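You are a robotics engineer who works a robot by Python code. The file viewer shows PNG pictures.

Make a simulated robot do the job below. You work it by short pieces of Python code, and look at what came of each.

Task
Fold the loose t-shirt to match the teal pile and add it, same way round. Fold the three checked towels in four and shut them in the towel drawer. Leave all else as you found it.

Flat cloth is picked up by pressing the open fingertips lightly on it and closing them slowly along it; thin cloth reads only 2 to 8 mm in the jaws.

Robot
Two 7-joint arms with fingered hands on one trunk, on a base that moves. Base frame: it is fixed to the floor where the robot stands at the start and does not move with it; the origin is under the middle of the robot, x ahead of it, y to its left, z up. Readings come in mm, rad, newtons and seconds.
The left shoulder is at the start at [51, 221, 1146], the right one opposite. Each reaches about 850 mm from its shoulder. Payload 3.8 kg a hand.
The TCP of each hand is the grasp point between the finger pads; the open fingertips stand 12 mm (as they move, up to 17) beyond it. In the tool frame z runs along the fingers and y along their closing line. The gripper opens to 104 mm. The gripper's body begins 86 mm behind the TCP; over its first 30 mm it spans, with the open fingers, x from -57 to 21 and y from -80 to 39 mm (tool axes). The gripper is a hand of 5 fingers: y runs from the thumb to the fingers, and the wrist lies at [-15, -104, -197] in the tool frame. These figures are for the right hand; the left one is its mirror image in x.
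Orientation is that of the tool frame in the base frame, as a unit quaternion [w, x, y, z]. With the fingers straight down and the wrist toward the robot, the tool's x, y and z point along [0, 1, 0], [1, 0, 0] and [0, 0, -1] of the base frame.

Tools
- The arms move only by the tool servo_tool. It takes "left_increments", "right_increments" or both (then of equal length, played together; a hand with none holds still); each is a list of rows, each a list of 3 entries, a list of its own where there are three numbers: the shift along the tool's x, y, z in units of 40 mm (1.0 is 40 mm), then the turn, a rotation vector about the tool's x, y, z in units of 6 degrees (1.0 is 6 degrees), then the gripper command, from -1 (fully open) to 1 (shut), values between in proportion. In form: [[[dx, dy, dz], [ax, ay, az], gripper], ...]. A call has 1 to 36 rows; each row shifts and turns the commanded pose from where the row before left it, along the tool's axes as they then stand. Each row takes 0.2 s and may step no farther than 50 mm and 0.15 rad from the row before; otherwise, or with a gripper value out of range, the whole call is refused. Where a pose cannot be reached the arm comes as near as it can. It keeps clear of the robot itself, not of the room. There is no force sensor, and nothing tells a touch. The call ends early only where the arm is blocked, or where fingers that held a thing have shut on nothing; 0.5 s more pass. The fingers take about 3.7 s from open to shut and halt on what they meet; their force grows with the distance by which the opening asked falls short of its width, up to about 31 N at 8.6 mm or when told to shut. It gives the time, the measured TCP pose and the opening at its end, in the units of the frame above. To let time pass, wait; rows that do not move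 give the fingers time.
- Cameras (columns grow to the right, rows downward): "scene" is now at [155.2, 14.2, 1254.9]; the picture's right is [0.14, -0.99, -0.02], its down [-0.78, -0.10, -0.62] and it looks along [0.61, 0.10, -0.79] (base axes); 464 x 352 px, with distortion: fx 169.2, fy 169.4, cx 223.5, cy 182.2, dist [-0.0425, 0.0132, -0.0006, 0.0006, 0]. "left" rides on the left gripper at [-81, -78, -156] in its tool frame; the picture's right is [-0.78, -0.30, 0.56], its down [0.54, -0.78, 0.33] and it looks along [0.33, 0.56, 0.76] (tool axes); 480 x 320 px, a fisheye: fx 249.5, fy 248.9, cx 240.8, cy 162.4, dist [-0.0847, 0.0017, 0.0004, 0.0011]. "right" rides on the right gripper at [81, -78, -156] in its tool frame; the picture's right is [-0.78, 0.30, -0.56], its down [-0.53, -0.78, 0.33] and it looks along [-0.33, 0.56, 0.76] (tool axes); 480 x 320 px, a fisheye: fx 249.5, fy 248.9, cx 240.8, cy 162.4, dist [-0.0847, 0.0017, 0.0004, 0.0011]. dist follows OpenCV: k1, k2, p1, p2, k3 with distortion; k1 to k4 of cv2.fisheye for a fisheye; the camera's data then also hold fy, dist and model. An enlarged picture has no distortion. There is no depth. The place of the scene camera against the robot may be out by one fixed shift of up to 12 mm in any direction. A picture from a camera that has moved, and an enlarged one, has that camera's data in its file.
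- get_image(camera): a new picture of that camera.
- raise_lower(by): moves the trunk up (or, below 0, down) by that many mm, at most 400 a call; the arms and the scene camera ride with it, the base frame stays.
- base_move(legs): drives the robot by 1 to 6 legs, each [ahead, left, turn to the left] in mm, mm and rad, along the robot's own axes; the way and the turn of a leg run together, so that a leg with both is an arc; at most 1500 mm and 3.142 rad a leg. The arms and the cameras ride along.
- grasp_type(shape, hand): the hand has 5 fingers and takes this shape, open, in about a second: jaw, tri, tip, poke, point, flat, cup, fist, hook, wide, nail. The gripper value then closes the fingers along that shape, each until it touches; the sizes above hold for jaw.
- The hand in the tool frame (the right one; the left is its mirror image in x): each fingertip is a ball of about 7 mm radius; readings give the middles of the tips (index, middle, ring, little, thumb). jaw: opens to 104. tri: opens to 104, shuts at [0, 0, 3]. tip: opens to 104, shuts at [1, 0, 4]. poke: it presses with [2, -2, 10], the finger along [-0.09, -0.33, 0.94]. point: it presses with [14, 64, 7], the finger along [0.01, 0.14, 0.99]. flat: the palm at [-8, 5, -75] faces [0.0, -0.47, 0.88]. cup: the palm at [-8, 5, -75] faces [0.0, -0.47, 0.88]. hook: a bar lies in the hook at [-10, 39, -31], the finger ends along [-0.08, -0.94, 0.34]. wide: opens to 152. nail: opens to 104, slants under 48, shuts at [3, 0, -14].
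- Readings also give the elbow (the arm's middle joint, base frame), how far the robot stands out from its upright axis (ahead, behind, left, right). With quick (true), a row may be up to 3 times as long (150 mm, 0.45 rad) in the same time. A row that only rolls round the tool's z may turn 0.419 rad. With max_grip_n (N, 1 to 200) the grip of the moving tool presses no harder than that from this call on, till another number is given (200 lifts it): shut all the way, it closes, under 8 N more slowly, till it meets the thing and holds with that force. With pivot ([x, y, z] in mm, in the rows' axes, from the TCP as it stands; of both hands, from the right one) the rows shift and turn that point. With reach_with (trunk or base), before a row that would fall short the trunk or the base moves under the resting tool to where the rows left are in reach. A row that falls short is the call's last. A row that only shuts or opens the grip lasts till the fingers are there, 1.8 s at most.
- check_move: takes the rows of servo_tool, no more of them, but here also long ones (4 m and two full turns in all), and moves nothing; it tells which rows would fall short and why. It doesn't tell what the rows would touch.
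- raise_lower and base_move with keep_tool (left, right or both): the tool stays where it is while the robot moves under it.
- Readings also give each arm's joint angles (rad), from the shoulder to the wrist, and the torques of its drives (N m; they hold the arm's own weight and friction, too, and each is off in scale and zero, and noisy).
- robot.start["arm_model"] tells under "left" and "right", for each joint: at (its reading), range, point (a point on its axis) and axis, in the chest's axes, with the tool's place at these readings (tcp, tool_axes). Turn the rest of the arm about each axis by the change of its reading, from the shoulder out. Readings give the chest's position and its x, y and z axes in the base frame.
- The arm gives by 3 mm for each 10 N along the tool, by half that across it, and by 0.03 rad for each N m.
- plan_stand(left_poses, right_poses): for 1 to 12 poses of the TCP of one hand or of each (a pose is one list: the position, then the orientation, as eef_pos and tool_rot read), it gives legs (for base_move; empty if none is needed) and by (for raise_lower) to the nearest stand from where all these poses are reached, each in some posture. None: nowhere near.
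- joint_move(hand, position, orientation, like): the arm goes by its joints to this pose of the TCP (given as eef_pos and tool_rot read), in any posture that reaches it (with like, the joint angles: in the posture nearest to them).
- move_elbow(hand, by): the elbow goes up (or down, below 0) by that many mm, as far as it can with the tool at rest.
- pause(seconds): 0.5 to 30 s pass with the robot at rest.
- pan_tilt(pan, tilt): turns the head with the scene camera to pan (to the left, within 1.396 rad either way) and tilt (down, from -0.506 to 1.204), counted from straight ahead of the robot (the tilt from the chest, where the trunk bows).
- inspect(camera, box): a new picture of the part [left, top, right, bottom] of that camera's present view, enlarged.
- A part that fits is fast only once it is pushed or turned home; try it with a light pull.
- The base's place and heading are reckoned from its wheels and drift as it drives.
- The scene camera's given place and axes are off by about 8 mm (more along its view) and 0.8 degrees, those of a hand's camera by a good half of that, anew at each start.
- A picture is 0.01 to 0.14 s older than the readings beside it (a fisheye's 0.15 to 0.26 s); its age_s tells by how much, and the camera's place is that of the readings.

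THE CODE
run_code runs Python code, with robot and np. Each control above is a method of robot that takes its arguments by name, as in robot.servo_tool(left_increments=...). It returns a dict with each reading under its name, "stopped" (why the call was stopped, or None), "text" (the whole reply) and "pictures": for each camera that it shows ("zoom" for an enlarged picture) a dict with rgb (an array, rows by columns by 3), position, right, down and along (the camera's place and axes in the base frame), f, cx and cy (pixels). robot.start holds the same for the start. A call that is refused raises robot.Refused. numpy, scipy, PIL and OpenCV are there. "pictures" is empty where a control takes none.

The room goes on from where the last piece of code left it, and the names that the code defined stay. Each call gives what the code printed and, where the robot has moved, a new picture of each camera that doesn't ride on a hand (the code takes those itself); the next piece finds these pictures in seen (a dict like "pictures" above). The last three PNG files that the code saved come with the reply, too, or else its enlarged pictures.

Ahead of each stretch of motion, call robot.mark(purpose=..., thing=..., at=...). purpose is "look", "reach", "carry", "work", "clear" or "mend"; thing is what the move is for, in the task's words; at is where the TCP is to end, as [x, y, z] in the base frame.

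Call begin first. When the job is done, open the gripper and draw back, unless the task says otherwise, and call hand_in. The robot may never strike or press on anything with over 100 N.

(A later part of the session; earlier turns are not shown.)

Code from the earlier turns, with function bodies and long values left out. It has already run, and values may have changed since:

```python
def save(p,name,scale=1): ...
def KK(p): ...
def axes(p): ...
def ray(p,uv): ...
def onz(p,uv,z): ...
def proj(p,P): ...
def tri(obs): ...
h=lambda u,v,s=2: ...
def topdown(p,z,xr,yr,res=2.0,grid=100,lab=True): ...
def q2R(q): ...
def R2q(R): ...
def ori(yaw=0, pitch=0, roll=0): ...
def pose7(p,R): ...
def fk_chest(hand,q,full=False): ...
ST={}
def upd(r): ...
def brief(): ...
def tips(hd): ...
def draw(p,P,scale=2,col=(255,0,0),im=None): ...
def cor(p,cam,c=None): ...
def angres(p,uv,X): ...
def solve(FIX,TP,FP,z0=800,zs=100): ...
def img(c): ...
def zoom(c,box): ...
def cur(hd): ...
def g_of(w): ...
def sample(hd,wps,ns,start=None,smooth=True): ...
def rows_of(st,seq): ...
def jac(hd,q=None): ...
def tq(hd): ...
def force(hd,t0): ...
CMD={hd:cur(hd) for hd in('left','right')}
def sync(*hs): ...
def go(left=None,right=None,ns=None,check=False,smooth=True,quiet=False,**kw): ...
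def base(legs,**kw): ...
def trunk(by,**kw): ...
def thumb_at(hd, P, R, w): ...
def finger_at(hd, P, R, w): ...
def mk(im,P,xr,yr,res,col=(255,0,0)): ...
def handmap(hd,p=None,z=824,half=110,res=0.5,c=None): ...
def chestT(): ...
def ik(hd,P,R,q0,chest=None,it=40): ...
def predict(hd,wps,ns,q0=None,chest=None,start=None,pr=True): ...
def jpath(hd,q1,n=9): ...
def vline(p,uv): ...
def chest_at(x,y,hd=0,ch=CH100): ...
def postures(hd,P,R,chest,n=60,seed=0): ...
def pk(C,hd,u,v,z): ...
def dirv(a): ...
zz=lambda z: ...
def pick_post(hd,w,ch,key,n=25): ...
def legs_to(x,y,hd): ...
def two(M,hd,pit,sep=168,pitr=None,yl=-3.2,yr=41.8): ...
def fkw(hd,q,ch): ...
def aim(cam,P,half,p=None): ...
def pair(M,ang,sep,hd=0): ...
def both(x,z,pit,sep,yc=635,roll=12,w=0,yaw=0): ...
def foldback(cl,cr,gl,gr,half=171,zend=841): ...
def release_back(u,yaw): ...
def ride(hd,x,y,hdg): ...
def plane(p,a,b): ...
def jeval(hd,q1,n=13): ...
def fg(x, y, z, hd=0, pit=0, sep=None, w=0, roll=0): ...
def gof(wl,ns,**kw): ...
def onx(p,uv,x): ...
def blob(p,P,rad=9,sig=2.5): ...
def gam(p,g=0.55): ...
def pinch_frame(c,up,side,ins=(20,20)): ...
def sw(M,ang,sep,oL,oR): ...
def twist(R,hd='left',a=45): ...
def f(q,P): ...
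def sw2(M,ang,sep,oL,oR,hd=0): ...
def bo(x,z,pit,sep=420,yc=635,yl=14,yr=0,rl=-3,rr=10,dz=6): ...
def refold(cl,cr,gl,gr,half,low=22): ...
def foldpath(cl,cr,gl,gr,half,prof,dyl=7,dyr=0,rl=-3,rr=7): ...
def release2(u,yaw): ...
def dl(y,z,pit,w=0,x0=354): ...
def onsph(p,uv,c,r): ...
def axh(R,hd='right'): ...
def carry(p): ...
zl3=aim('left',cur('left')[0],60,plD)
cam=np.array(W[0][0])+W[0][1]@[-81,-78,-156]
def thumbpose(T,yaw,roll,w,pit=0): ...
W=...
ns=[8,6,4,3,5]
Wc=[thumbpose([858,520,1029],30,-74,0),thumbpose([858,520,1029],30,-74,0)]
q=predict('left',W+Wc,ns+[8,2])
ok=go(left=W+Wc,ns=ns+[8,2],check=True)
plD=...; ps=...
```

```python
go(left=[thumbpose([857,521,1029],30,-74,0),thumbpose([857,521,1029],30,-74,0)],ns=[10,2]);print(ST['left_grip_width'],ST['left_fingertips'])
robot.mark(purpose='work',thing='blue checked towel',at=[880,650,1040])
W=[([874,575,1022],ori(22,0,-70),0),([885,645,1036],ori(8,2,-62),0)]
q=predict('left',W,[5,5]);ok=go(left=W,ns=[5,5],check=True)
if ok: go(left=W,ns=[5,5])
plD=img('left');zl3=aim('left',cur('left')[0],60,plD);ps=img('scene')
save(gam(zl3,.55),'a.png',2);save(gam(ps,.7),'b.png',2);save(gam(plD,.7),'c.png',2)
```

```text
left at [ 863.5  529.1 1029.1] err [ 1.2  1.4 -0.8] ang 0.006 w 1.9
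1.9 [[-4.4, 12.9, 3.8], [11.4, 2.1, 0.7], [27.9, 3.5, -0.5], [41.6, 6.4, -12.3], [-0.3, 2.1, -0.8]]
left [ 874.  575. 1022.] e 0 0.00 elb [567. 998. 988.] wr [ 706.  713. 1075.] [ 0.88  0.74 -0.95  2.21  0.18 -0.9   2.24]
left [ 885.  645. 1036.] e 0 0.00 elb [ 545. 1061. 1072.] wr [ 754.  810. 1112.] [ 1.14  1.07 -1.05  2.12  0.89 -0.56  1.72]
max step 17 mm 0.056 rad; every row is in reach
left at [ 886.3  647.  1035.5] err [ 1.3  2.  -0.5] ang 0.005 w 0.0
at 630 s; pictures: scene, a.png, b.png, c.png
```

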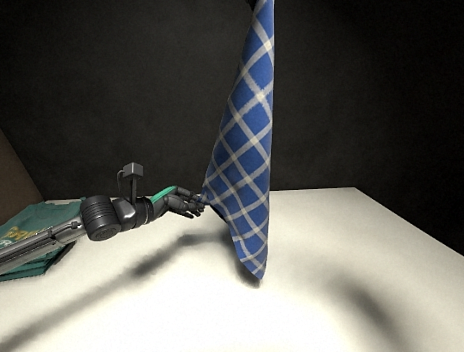

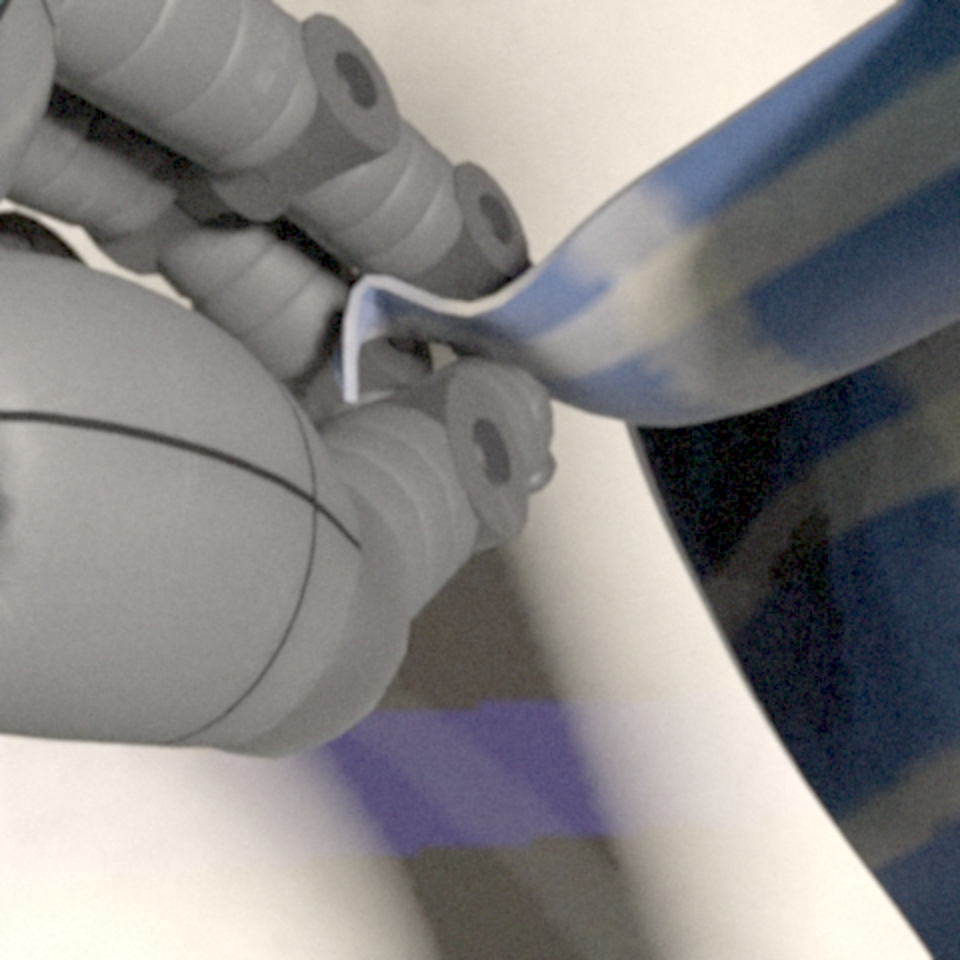

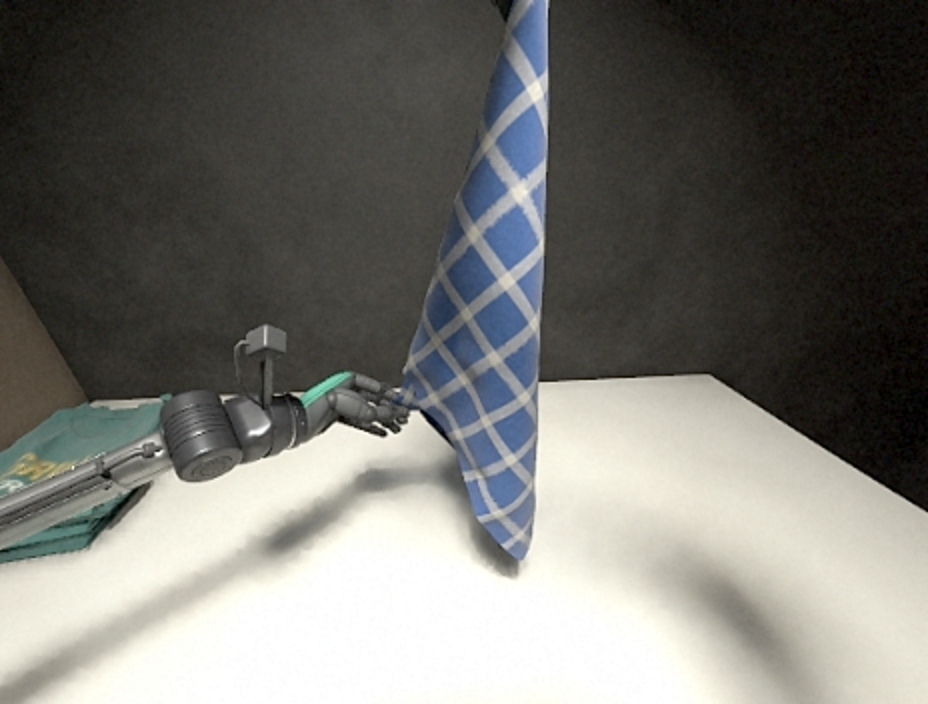

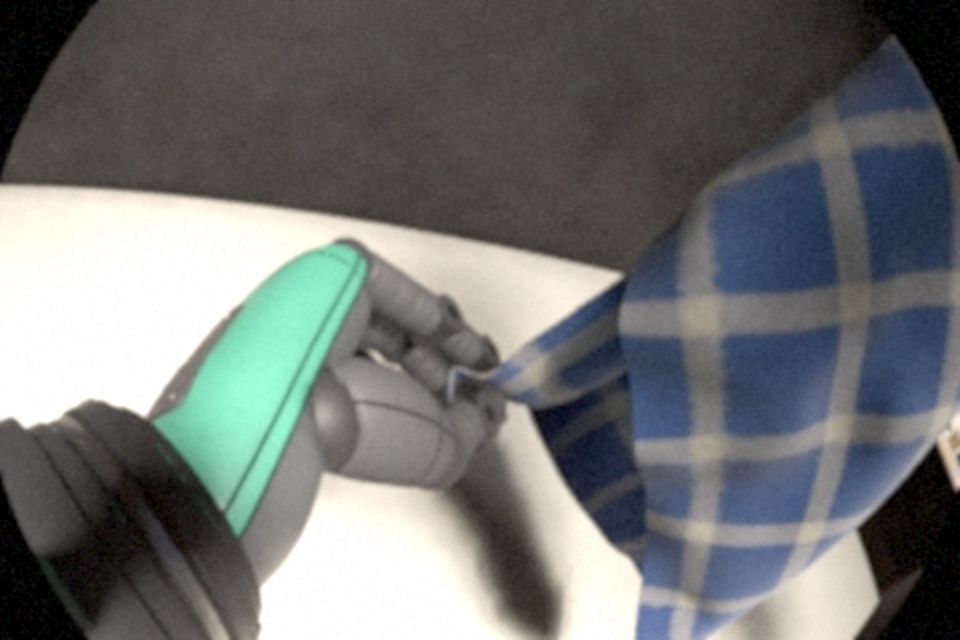

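```python
za=aim('scene',cur('left')[0],16,ps);zb=aim('left',cur('left')[0],32,plD)
save(gam(za,.55),'a.png',2);save(gam(zb,.55),'b.png',2);print(ST['left_fingertips'],ST['right_fingertips'])
zc=aim('right',cur('right')[0],40);save(gam(zc,.5),'c.png',2)
```

```text
[[-6.8, 11.7, 5.0], [9.7, 0.6, 1.3], [28.2, 0.8, 0.7], [41.4, 2.2, -12.3], [-1.6, 2.4, -0.5]] [[8.9, 4.8, 2.9], [-11.6, 8.3, 3.4], [-27.4, 2.7, -0.3], [-41.4, 5.0, -12.3], [-0.3, 11.3, -5.3]]
at 632 s; pictures: a.png, b.png, c.png
```

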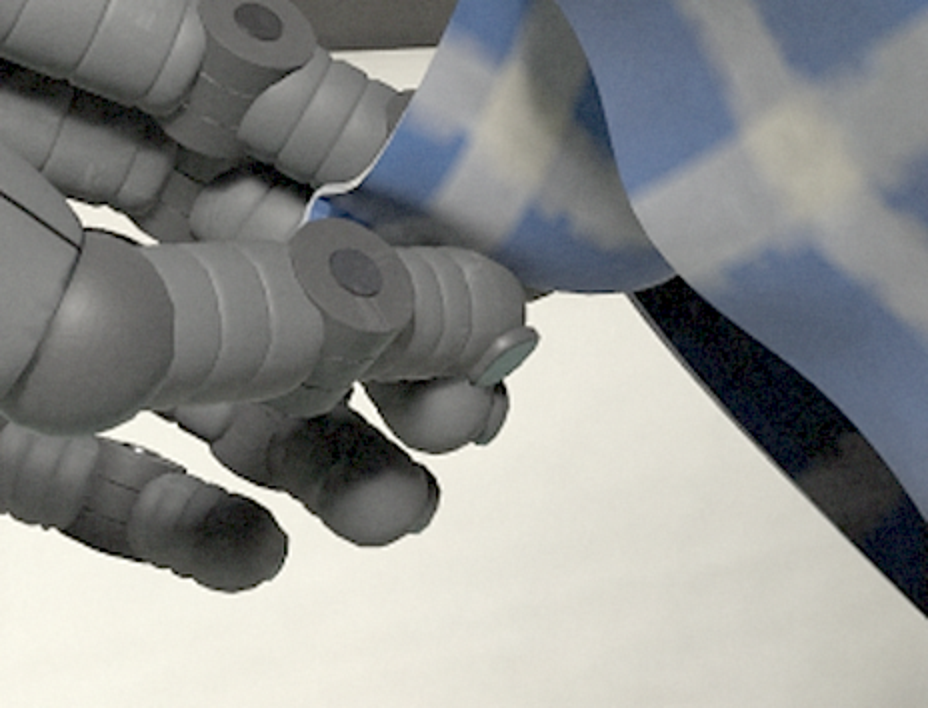

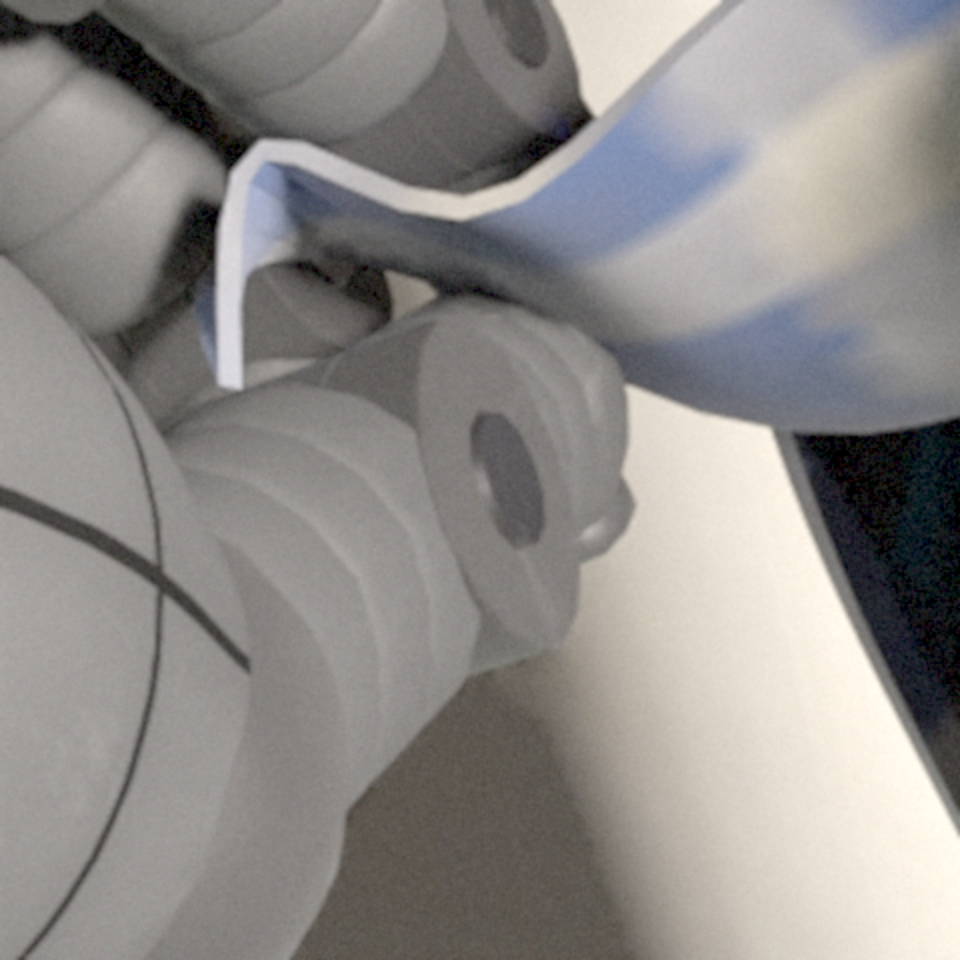

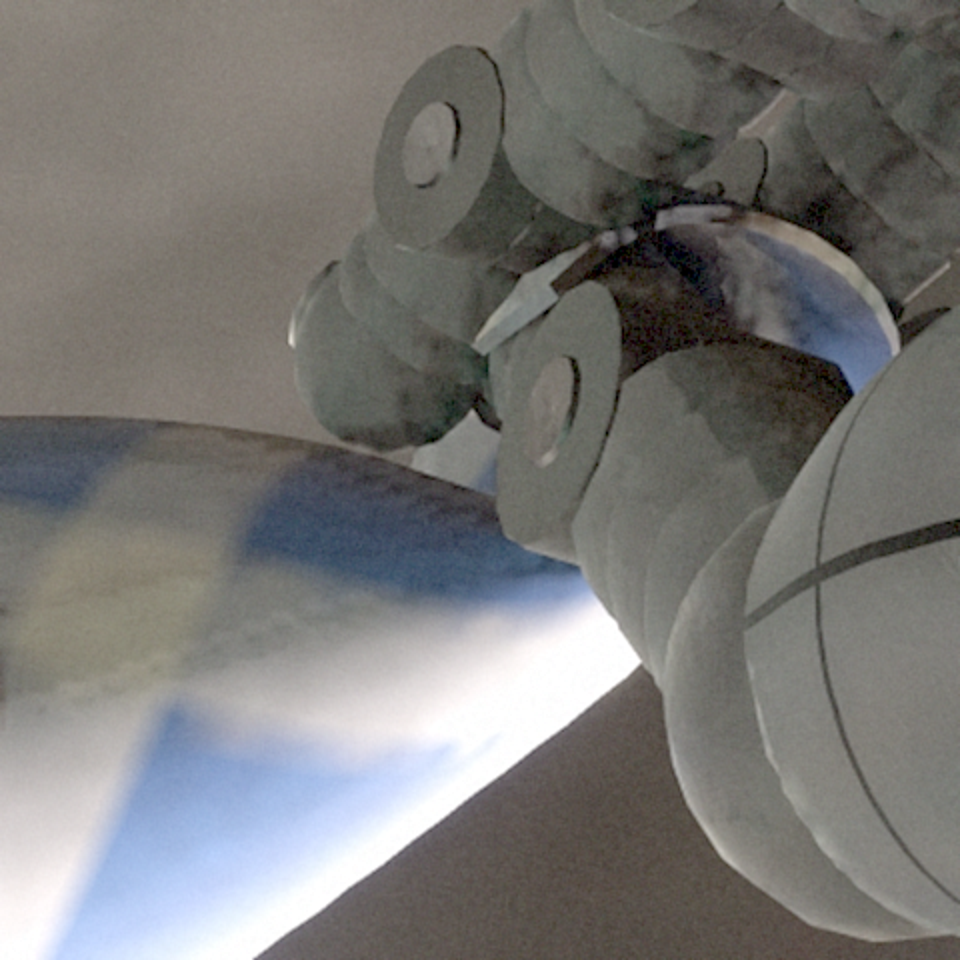

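```python
WL=[([903,660,1066],ori(4,3,-58),0),([905,715,1135],ori(3,6,-46),0),([880,775,1250],ori(3,14,-18),0)]
WR=[([862,522,1420],ori(50,32,-32),0),([852,475,1398],ori(95,32,-28),0),([850,415,1330],ori(110,30,-15),0)]
ns=[10,9,8]
predict('left',WL,ns);predict('right',WR,ns);ok=go(left=WL,right=WR,ns=ns,check=True)
sl=sample('left',WL,ns,start=CMD['left'])[1];sr=sample('right',WR,ns,start=CMD['right'])[1]
print([round(np.linalg.norm(a[0]-b[0])) for a,b in zip(sl,sr)])
if ok:
    robot.mark(purpose='work',thing='blue checked towel',at=[880,775,1250])
    go(left=WL,right=WR,ns=ns);robot.pause(seconds=0.6)
    ps=img('scene');save(gam(ps,.7),'b.png',2);plD=img('left');save(gam(aim('left',cur('left')[0],60,plD),.55),'a.png',2);print(ST['left_fingertips'])
```

```text
left [ 903.  660. 1066.] e 0 0.00 elb [ 557. 1060. 1094.] wr [ 782.  827. 1152.] [ 1.3   1.06 -1.09  2.01  1.22 -0.61  1.4 ]
left [ 905.  715. 1135.] e 0 0.00 elb [ 553. 1068. 1131.] wr [ 780.  861. 1250.] [ 1.5   1.1  -1.02  1.95  1.43 -0.89  1.16]
left [ 880.  775. 1250.] e 0 0.00 elb [ 575. 1048. 1197.] wr [ 731.  843. 1402.] [ 1.9   0.99 -1.01  1.86  1.33 -1.46  0.98]
right [ 862.  522. 1420.] e 0 0.00 elb [ 604.  218. 1283.] wr [ 675.  442. 1513.] [ 2.23  0.66 -1.04  1.66  1.27 -1.31  0.2 ]
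right [ 852.  475. 1398.] e 0 0.00 elb [ 624.  206. 1222.] wr [ 789.  284. 1496.] [ 1.93  0.68 -0.71  1.28  2.07 -1.39 -0.77]
right [ 850.  415. 1330.] e 0 0.00 elb [ 641.  230. 1219.] wr [ 880.  226. 1446.] [ 1.9   0.58 -0.7   0.87  2.28 -1.87 -1.04]
max step 20 mm 0.092 rad; every row is in reach
[415, 413, 410, 407, 403, 399, 395, 391, 386, 382, 378, 374, 371, 368, 366, 364, 363, 361, 360, 358, 356, 354, 353, 354, 357, 362, 370]
left at [ 882.1  776.7 1250.1] err [2.1 1.7 0.1] ang 0.002 w 0.0
right at [ 850.8  415.4 1329.2] err [ 0.8  0.4 -0.8] ang 0.005 w 1.7
[[-6.8, 11.7, 5.0], [9.7, 0.6, 1.3], [28.2, 0.8, 0.7], [41.4, 2.2, -12.3], [-1.6, 2.4, -0.5]]
at 639 s; pictures: scene, b.png, a.png
```

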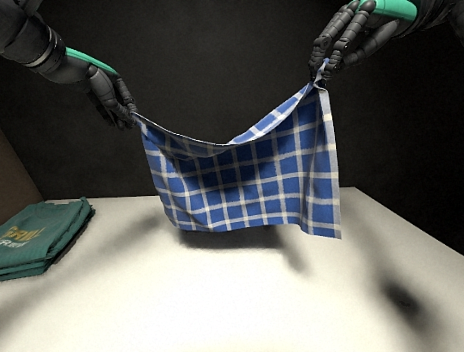

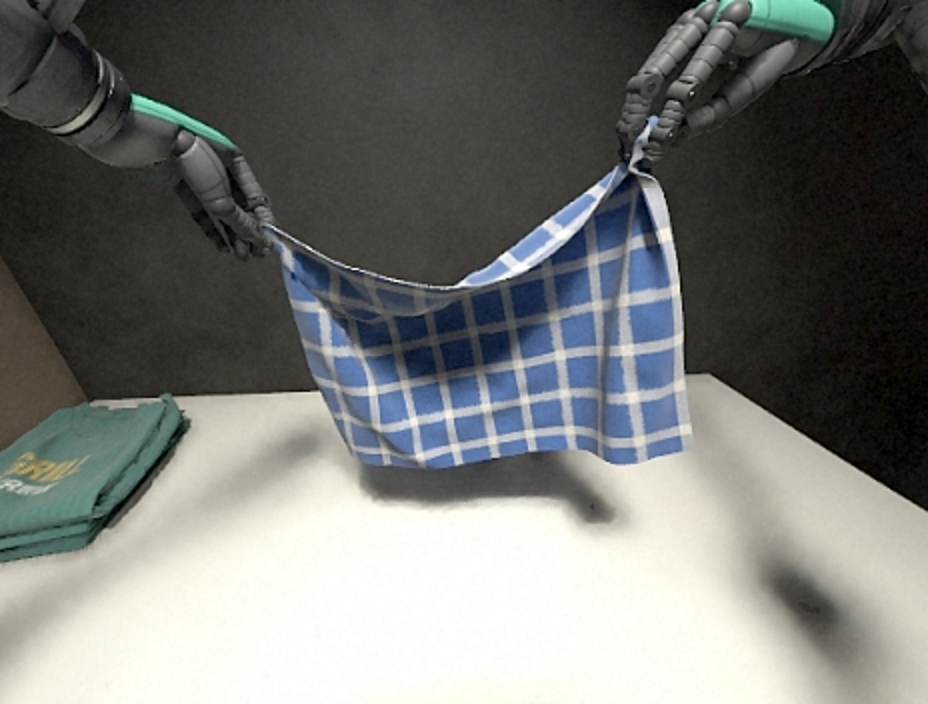

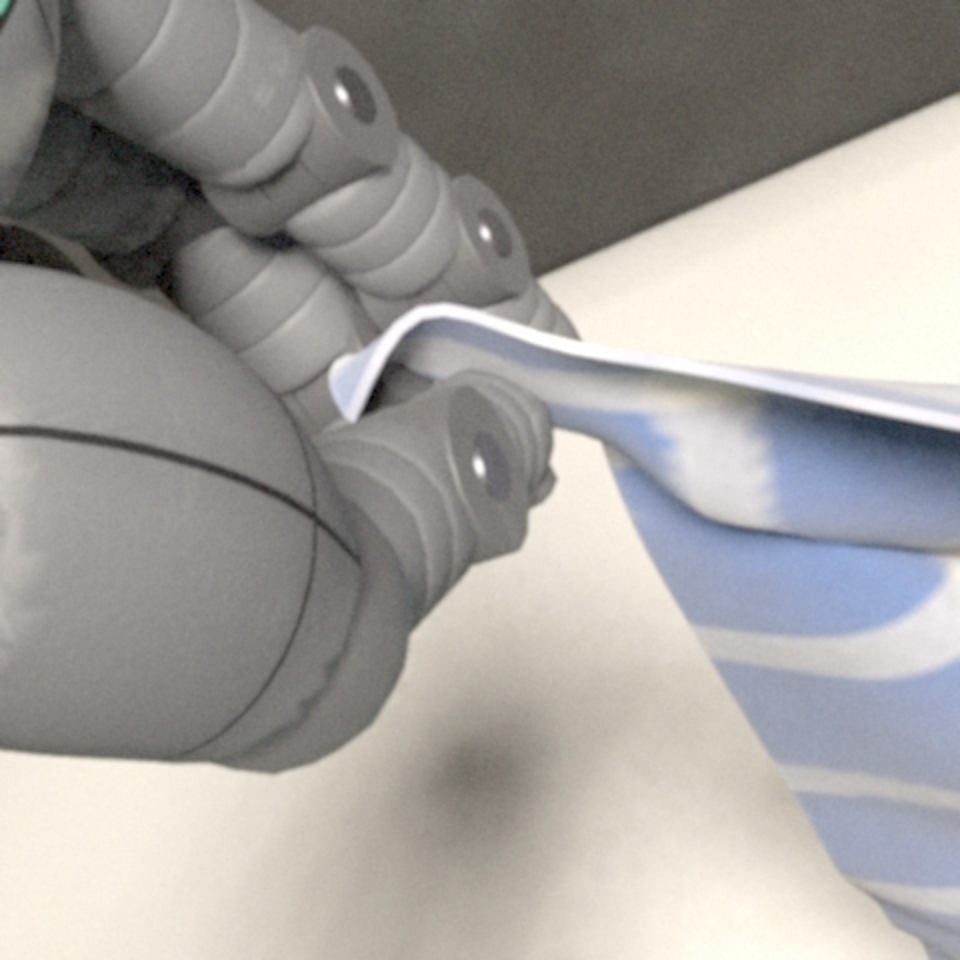

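```python
zs=zoom('scene',[125,55,360,245]);save(gam(zs,.7),'a.png',2)
za=aim('scene',cur('right')[0]-[0,0,15],30,ps);save(gam(za,.6),'b.png',2)
pr=img('right');pl=img('left');save(np.vstack([gam(pr,.6),gam(pl,.6)]),'c.png',2)
brief()
```

```text
left [ 882.1  776.7 1250.1] ypr [  2.9  14.  -18.1] w 0.0 elb [577.0, 1047.1, 1195.1] q [1.883, 0.983, -0.986, 1.852, 1.328, -1.47, 0.965]
right [ 850.8  415.4 1329.2] ypr [110.2  29.9 -14.8] w 1.7 elb [644.1, 235.0, 1217.7] q [1.897, 0.564, -0.661, 0.862, 2.243, -1.888, -1.035]
t 637.6 base [346.6, 597.4, -0.003] chest [358.8, 597.5, 1152.8] [0.9901, -0.0043, -0.1406] trunk [-226.0, 230.0] out [590.0, 360.0, 530.0, 430.0]
at 643 s; pictures: a.png, b.png, c.png
```

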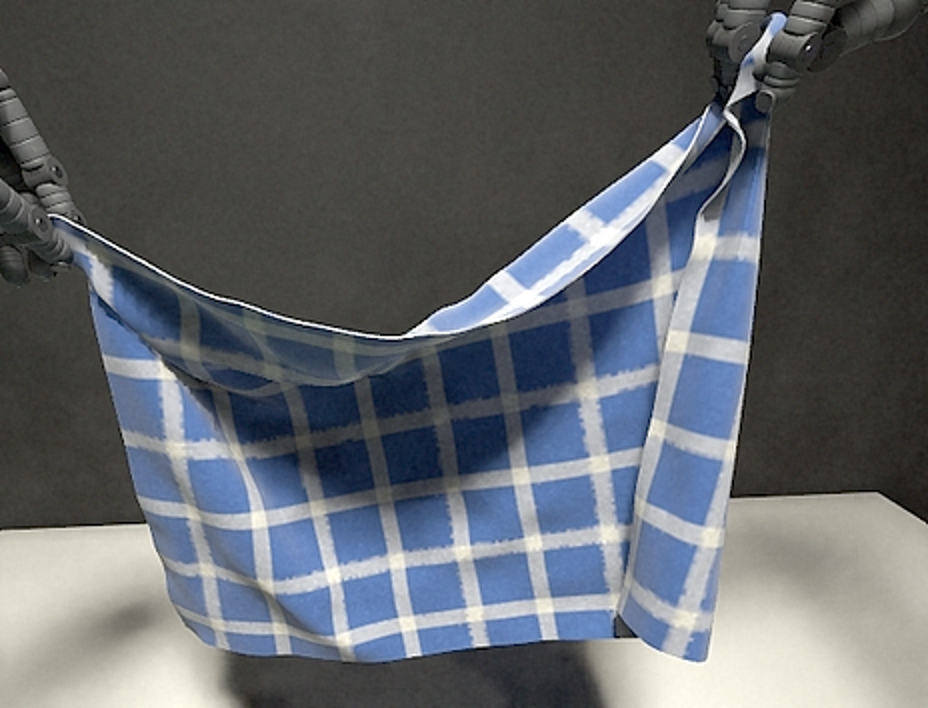

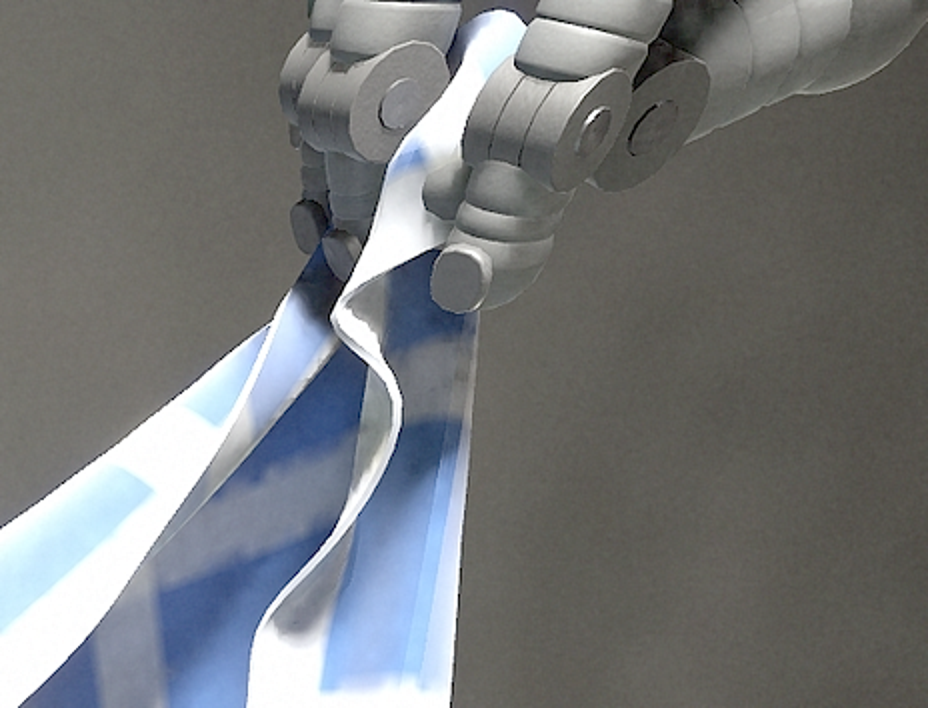

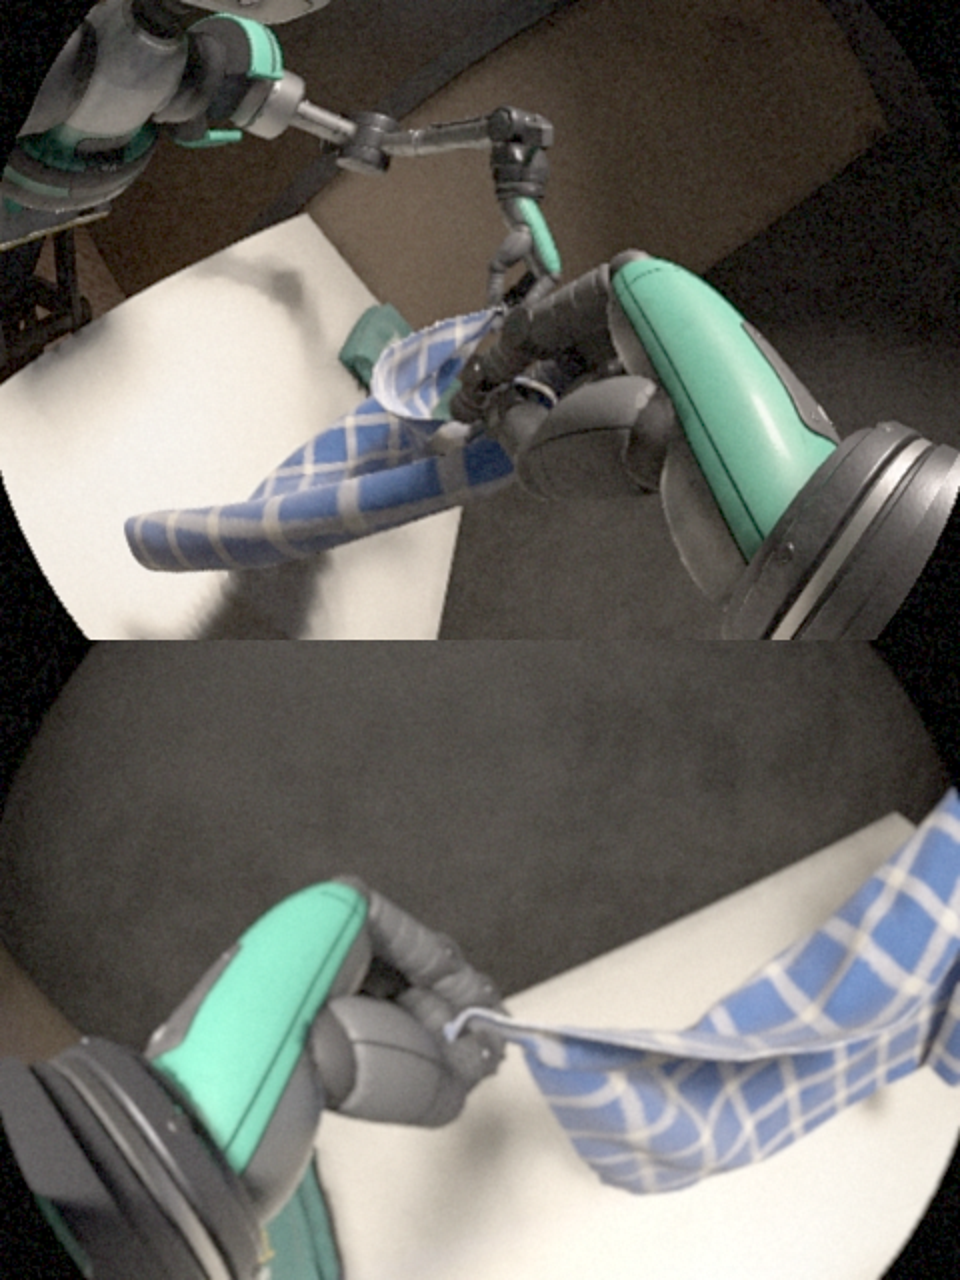

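```python
# size: triangulate stripe crossings between scene and left camera
zl=zoom('left',[250,120,480,300]);save(gam(zl,.6),'a.png',2)
for pit,ro in((-35,0),(-45,0),(-45,20),(-55,10)):
    print('pit',pit,'roll',ro)
    WR=[([820,400,1260],ori(135,-5+pit*0.2,ro*.3-10),0),([780,392,1180],ori(165,pit,ro),0),([770,392,1125],ori(178,pit,ro),0),([860,392,1046],ori(178,pit,ro),0),([990,392,975],ori(178,pit,ro),0),([880,392,940],ori(178,pit+8,ro),0),([770,392,845],ori(178,pit+15,ro),0)]
    ns=[7,8,4,4,5,4,4];predict('right',WR,ns);go(right=WR,ns=ns,check=True)
```

```text
pit -35 roll 0
right [ 820.  400. 1260.] e 0 0.00 elb [ 595.  224. 1302.] wr [ 849.  343. 1474.] [ 2.38  0.64 -1.66  1.11  2.45 -2.   -1.66]
right [ 780.  392. 1180.] e 0 0.00 elb [ 563.  176. 1283.] wr [ 757.  414. 1402.] [ 2.41  0.85 -1.67  1.76  2.15 -1.9  -1.9 ]
right [ 770.  392. 1125.] e 0 0.00 elb [ 554.  153. 1256.] wr [ 743.  408. 1347.] [ 2.33  0.96 -1.69  1.94  2.08 -1.82 -2.08]
right [ 860.  392. 1046.] e 0 0.00 elb [ 597.  180. 1235.] wr [ 833.  408. 1268.] [ 2.15  0.83 -1.79  1.71  1.91 -1.66 -2.25]
right [990. 392. 975.] e 0 0.00 elb [ 665.  268. 1200.] wr [ 963.  408. 1197.] [ 1.93  0.47 -1.83  1.03  1.84 -1.57 -2.58]
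right [880. 392. 940.] e 0 0.00 elb [ 628.  202. 1196.] wr [ 884.  407. 1163.] [ 1.95  0.73 -1.86  1.53  1.88 -1.58 -2.35]
right [770. 392. 845.] e 0 0.00 elb [ 600.  164. 1163.] wr [ 801.  406. 1066.] [ 1.85  0.9  -1.97  1.89  1.81 -1.44 -2.19]
max step 41 mm 0.123 rad; every row is in reach
pit -45 roll 0
right [ 820.  400. 1260.] e 0 0.00 elb [ 596.  223. 1299.] wr [ 844.  348. 1476.] [ 2.37  0.65 -1.61  1.13  2.4  -2.01 -1.64]
right [ 780.  392. 1180.] e 0 0.00 elb [ 553.  164. 1278.] wr [ 720.  423. 1393.] [ 2.41  0.9  -1.63  1.9   2.02 -1.85 -1.84]
right [ 770.  392. 1125.] e 0 0.00 elb [ 539.  140. 1247.] wr [ 705.  409. 1338.] [ 2.34  1.03 -1.65  2.09  1.96 -1.75 -2.03]
right [ 860.  392. 1046.] e 0 0.00 elb [ 580.  161. 1228.] wr [ 795.  409. 1259.] [ 2.15  0.92 -1.77  1.88  1.76 -1.56 -2.17]
right [990. 392. 975.] e 0 0.00 elb [ 647.  232. 1200.] wr [ 925.  409. 1188.] [ 1.95  0.61 -1.82  1.3   1.7  -1.41 -2.44]
right [880. 392. 940.] e 0 0.00 elb [ 610.  180. 1194.] wr [ 845.  408. 1160.] [ 1.97  0.83 -1.85  1.72  1.73 -1.45 -2.25]
right [770. 392. 845.] e 0 0.00 elb [ 582.  148. 1162.] wr [ 762.  407. 1068.] [ 1.85  0.98 -1.97  2.04  1.62 -1.34 -2.08]
max step 41 mm 0.127 rad; every row is in reach
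pit -45 roll 20
right [ 820.  400. 1260.] e 0 0.00 elb [ 584.  250. 1335.] wr [ 859.  363. 1477.] [ 2.54  0.54 -1.98  1.04  2.6  -2.   -1.73]
right [ 780.  392. 1180.] e 0 0.00 elb [ 544.  228. 1354.] wr [ 749.  485. 1381.] [ 2.72  0.61 -2.07  1.78  2.16 -1.81 -1.72]
right [ 770.  392. 1125.] e 0 0.00 elb [ 539.  199. 1334.] wr [ 719.  475. 1326.] [ 2.69  0.73 -2.09  2.02  2.05 -1.69 -1.82]
right [ 860.  392. 1046.] e 0 0.00 elb [ 596.  231. 1307.] wr [ 809.  475. 1247.] [ 2.45  0.6  -2.18  1.79  1.89 -1.51 -1.91]
right [990. 392. 975.] e 0 0.00 elb [ 665.  306. 1244.] wr [ 939.  475. 1176.] [ 2.12  0.32 -2.2   1.16  1.85 -1.41 -2.18]
right [880. 392. 940.] e 0 0.00 elb [ 640.  255. 1260.] wr [ 858.  474. 1147.] [ 2.21  0.5  -2.24  1.62  1.87 -1.42 -1.98]
right [770. 392. 845.] e 0 0.00 elb [ 638.  234. 1234.] wr [ 773.  473. 1053.] [ 2.14  0.58 -2.34  1.94  1.79 -1.28 -1.76]
max step 41 mm 0.130 rad; every row is in reach
pit -55 roll 10
right [ 820.  400. 1260.] e 0 0.00 elb [ 591.  233. 1314.] wr [ 846.  361. 1479.] [ 2.44  0.61 -1.73  1.11  2.43 -2.01 -1.66]
right [ 780.  392. 1180.] e 0 0.00 elb [ 544.  181. 1310.] wr [ 699.  464. 1375.] [ 2.58  0.82 -1.81  1.99  1.93 -1.79 -1.67]
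right [ 770.  392. 1125.] e 0 0.00 elb [ 532.  151. 1278.] wr [ 675.  444. 1320.] [ 2.52  0.97 -1.83  2.21  1.84 -1.67 -1.82]
right [ 860.  392. 1046.] e 0 0.00 elb [ 578.  174. 1259.] wr [ 765.  444. 1241.] [ 2.31  0.85 -1.97  2.    1.62 -1.47 -1.9 ]
right [990. 392. 975.] e 0 0.00 elb [ 644.  238. 1225.] wr [ 895.  444. 1170.] [ 2.06  0.58 -2.01  1.46  1.56 -1.28 -2.12]
right [880. 392. 940.] e 0 0.00 elb [ 613.  193. 1225.] wr [ 813.  443. 1147.] [ 2.11  0.76 -2.05  1.85  1.58 -1.35 -1.95]
right [770. 392. 845.] e 0 0.00 elb [ 601.  170. 1194.] wr [ 728.  442. 1059.] [ 2.01  0.86 -2.18  2.15  1.45 -1.27 -1.74]
max step 41 mm 0.132 rad; every row is in reach
at 643 s; pictures: scene, a.png
```

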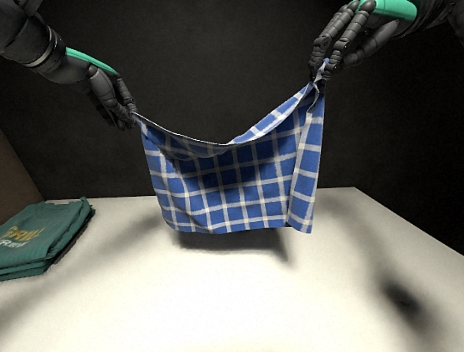

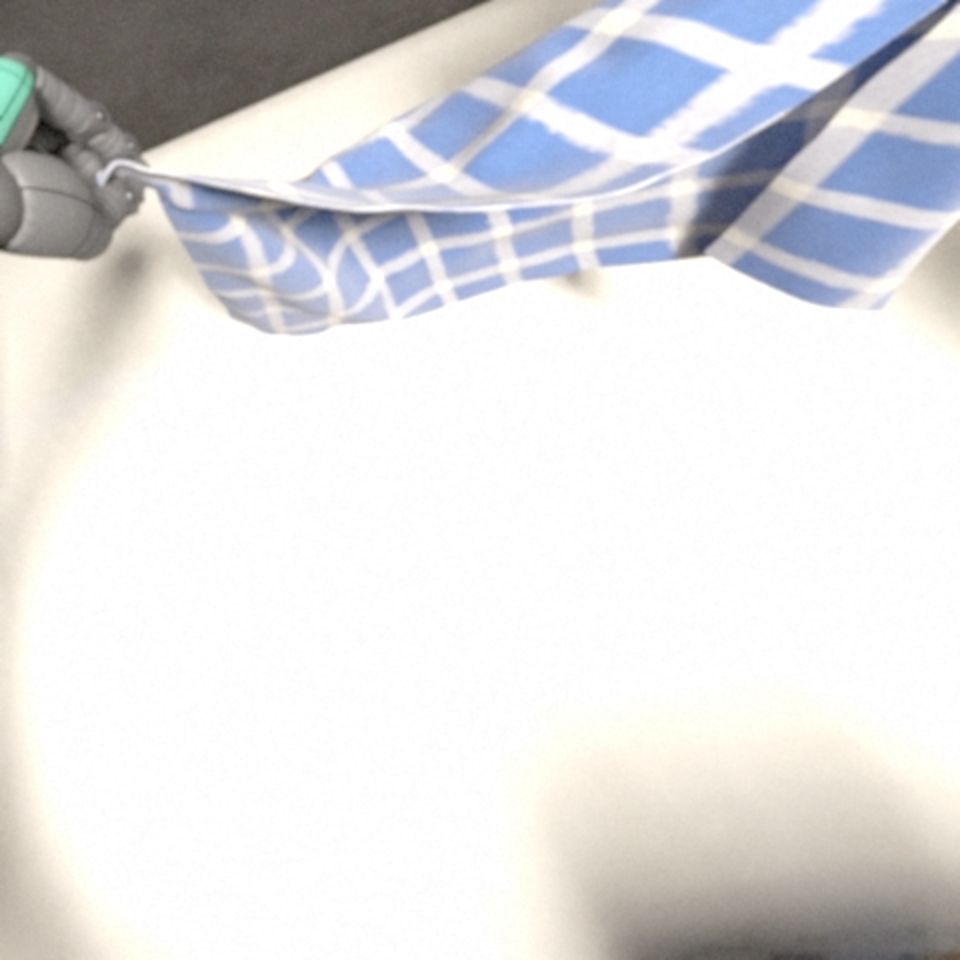

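```python
P=[]
for a,b in(((215,620),(275,322)),((280,632),(335,318)),((343,637),(392,305)),((407,622),(447,285)),((474,612),(510,265)),((543,604),(588,247)),((612,598),(682,232))):
    X,e=tri([(zs,h(*a)),(zl,h(*b))]);P.append(X);print(X.round(),e)
print(np.linalg.norm(np.diff(P,axis=0),axis=1).round(1))
for n,a,b in(('C2',(620,615),(712,255)),('C3',(172,600),(232,315)),('b5',(478,648),(515,282)),('r2',(462,553),(503,232)),('r2b',(535,541),(583,213)),('f1',(637,597),(738,243)),('f2',(650,510),(790,190)),('f3',(662,430),(858,120))):
    X,e=tri([(zs,h(*a)),(zl,h(*b))]);print(n,X.round(),e,round(np.linalg.norm(X-cur('left')[0])),round(np.linalg.norm(X-cur('right')[0])))
```

```text
[886. 727. 990.] [0.2, 0.2]
[875. 676. 987.] [0.2, 0.2]
[872. 628. 985.] [0.7, 0.7]
[871. 582. 998.] [1.3, 1.3]
[ 869.  535. 1007.] [2.6, 2.6]
[ 861.  488. 1020.] [2.9, 2.9]
[ 849.  445. 1035.] [2.4, 2.4]
[51.7 48.2 47.6 48.6 49.3 47.1]
C2 [ 831.  446. 1035.] [2.7, 2.7] 398 297
C3 [901. 762. 998.] [0.1, 0.1] 253 482
b5 [862. 529. 980.] [0.8, 0.8] 367 368
r2 [ 879.  545. 1052.] [2.5, 2.5] 305 307
r2b [ 871.  498. 1065.] [5.2, 5.2] 335 278
f1 [ 831.  438. 1049.] [3.8, 3.8] 397 282
f2 [ 836.  442. 1109.] [6.3, 6.3] 366 222
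f3 [ 842.  441. 1160.] [5.3, 5.3] 350 172
at 643 s; pictures: none, as the robot has not moved
```

```python
WL=[([838,786,1225],ori(7,12,-10),0),([790,795,1195],ori(10,10,-4),0),([765,798,1185],ori(12,8,0),0)]
WR=[([822,402,1262],ori(135,-8,-12),0),([786,396,1205],ori(165,-32,-4),0),([765,394,1178],ori(188,-38,0),0)]
ns=[8,7,6]
predict('left',WL,ns);predict('right',WR,ns);ok=go(left=WL,right=WR,ns=ns,check=True)
sl=sample('left',WL,ns,start=CMD['left'])[1];sr=sample('right',WR,ns,start=CMD['right'])[1]
print([round(np.linalg.norm(a[0]-b[0])) for a,b in zip(sl,sr)])
if ok:
    robot.mark(purpose='work',thing='blue checked towel',at=[765,798,1185])
    go(left=WL,right=WR,ns=ns);upd(robot.pan_tilt(pan=0,tilt=0.65));robot.pause(seconds=1.0)
    ps=img('scene');save(gam(ps,.7),'a.png',2);pr=img('right');pl=img('left');save(np.vstack([gam(pr,.6),gam(pl,.6)]),'c.png',2);brief()
```

```text
left [ 838.  786. 1225.] e 0 0.00 elb [ 566. 1054. 1199.] wr [ 691.  817. 1391.] [ 1.92  1.03 -1.02  2.02  1.29 -1.65  1.08]
left [ 790.  795. 1195.] e 0 0.00 elb [ 552. 1063. 1198.] wr [ 650.  800. 1370.] [ 1.94  1.08 -1.04  2.2   1.31 -1.79  1.18]
left [ 765.  798. 1185.] e 0 0.00 elb [ 555. 1061. 1203.] wr [ 634.  785. 1366.] [ 1.97  1.07 -1.05  2.25  1.35 -1.9   1.24]
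right [ 822.  402. 1262.] e 0 0.00 elb [ 599.  223. 1296.] wr [ 857.  329. 1471.] [ 2.35  0.64 -1.62  1.07  2.49 -2.   -1.66]
right [ 786.  396. 1205.] e 0 0.00 elb [ 569.  183. 1286.] wr [ 771.  401. 1428.] [ 2.39  0.82 -1.62  1.64  2.2  -1.95 -1.97]
right [ 765.  394. 1178.] e 0 0.00 elb [ 550.  156. 1267.] wr [ 724.  403. 1398.] [ 2.37  0.94 -1.58  1.89  2.11 -1.92 -2.25]
max step 11 mm 0.100 rad; every row is in reach
[372, 374, 376, 378, 380, 382, 384, 386, 388, 390, 392, 394, 396, 398, 399, 400, 401, 402, 403, 404, 404]
left at [ 766.5  800.  1185.1] err [1.5 2.  0.1] ang 0.003 w 0.0
right at [ 764.7  394.  1177.7] err [-0.3  0.  -0.3] ang 0.004 w 1.4
left [ 766.7  800.1 1184.6] ypr [12.1  8.1  0. ] w 0.0 elb [553.1, 1062.0, 1205.0] q [1.974, 1.072, -1.061, 2.248, 1.344, -1.892, 1.236]
right [ 765.6  394.  1177.3] ypr [-172.3  -38.    -0. ] w 1.4 elb [547.0, 156.1, 1271.0] q [2.395, 0.946, -1.611, 1.89, 2.119, -1.908, -2.25]
t 648.9 base [346.6, 597.4, -0.001] chest [358.2, 597.9, 1153.6] [0.9902, -0.0043, -0.1394] trunk [-226.0, 230.0] out [460.0, 360.0, 540.0, 510.0]
at 650 s; pictures: scene, a.png, c.png
```

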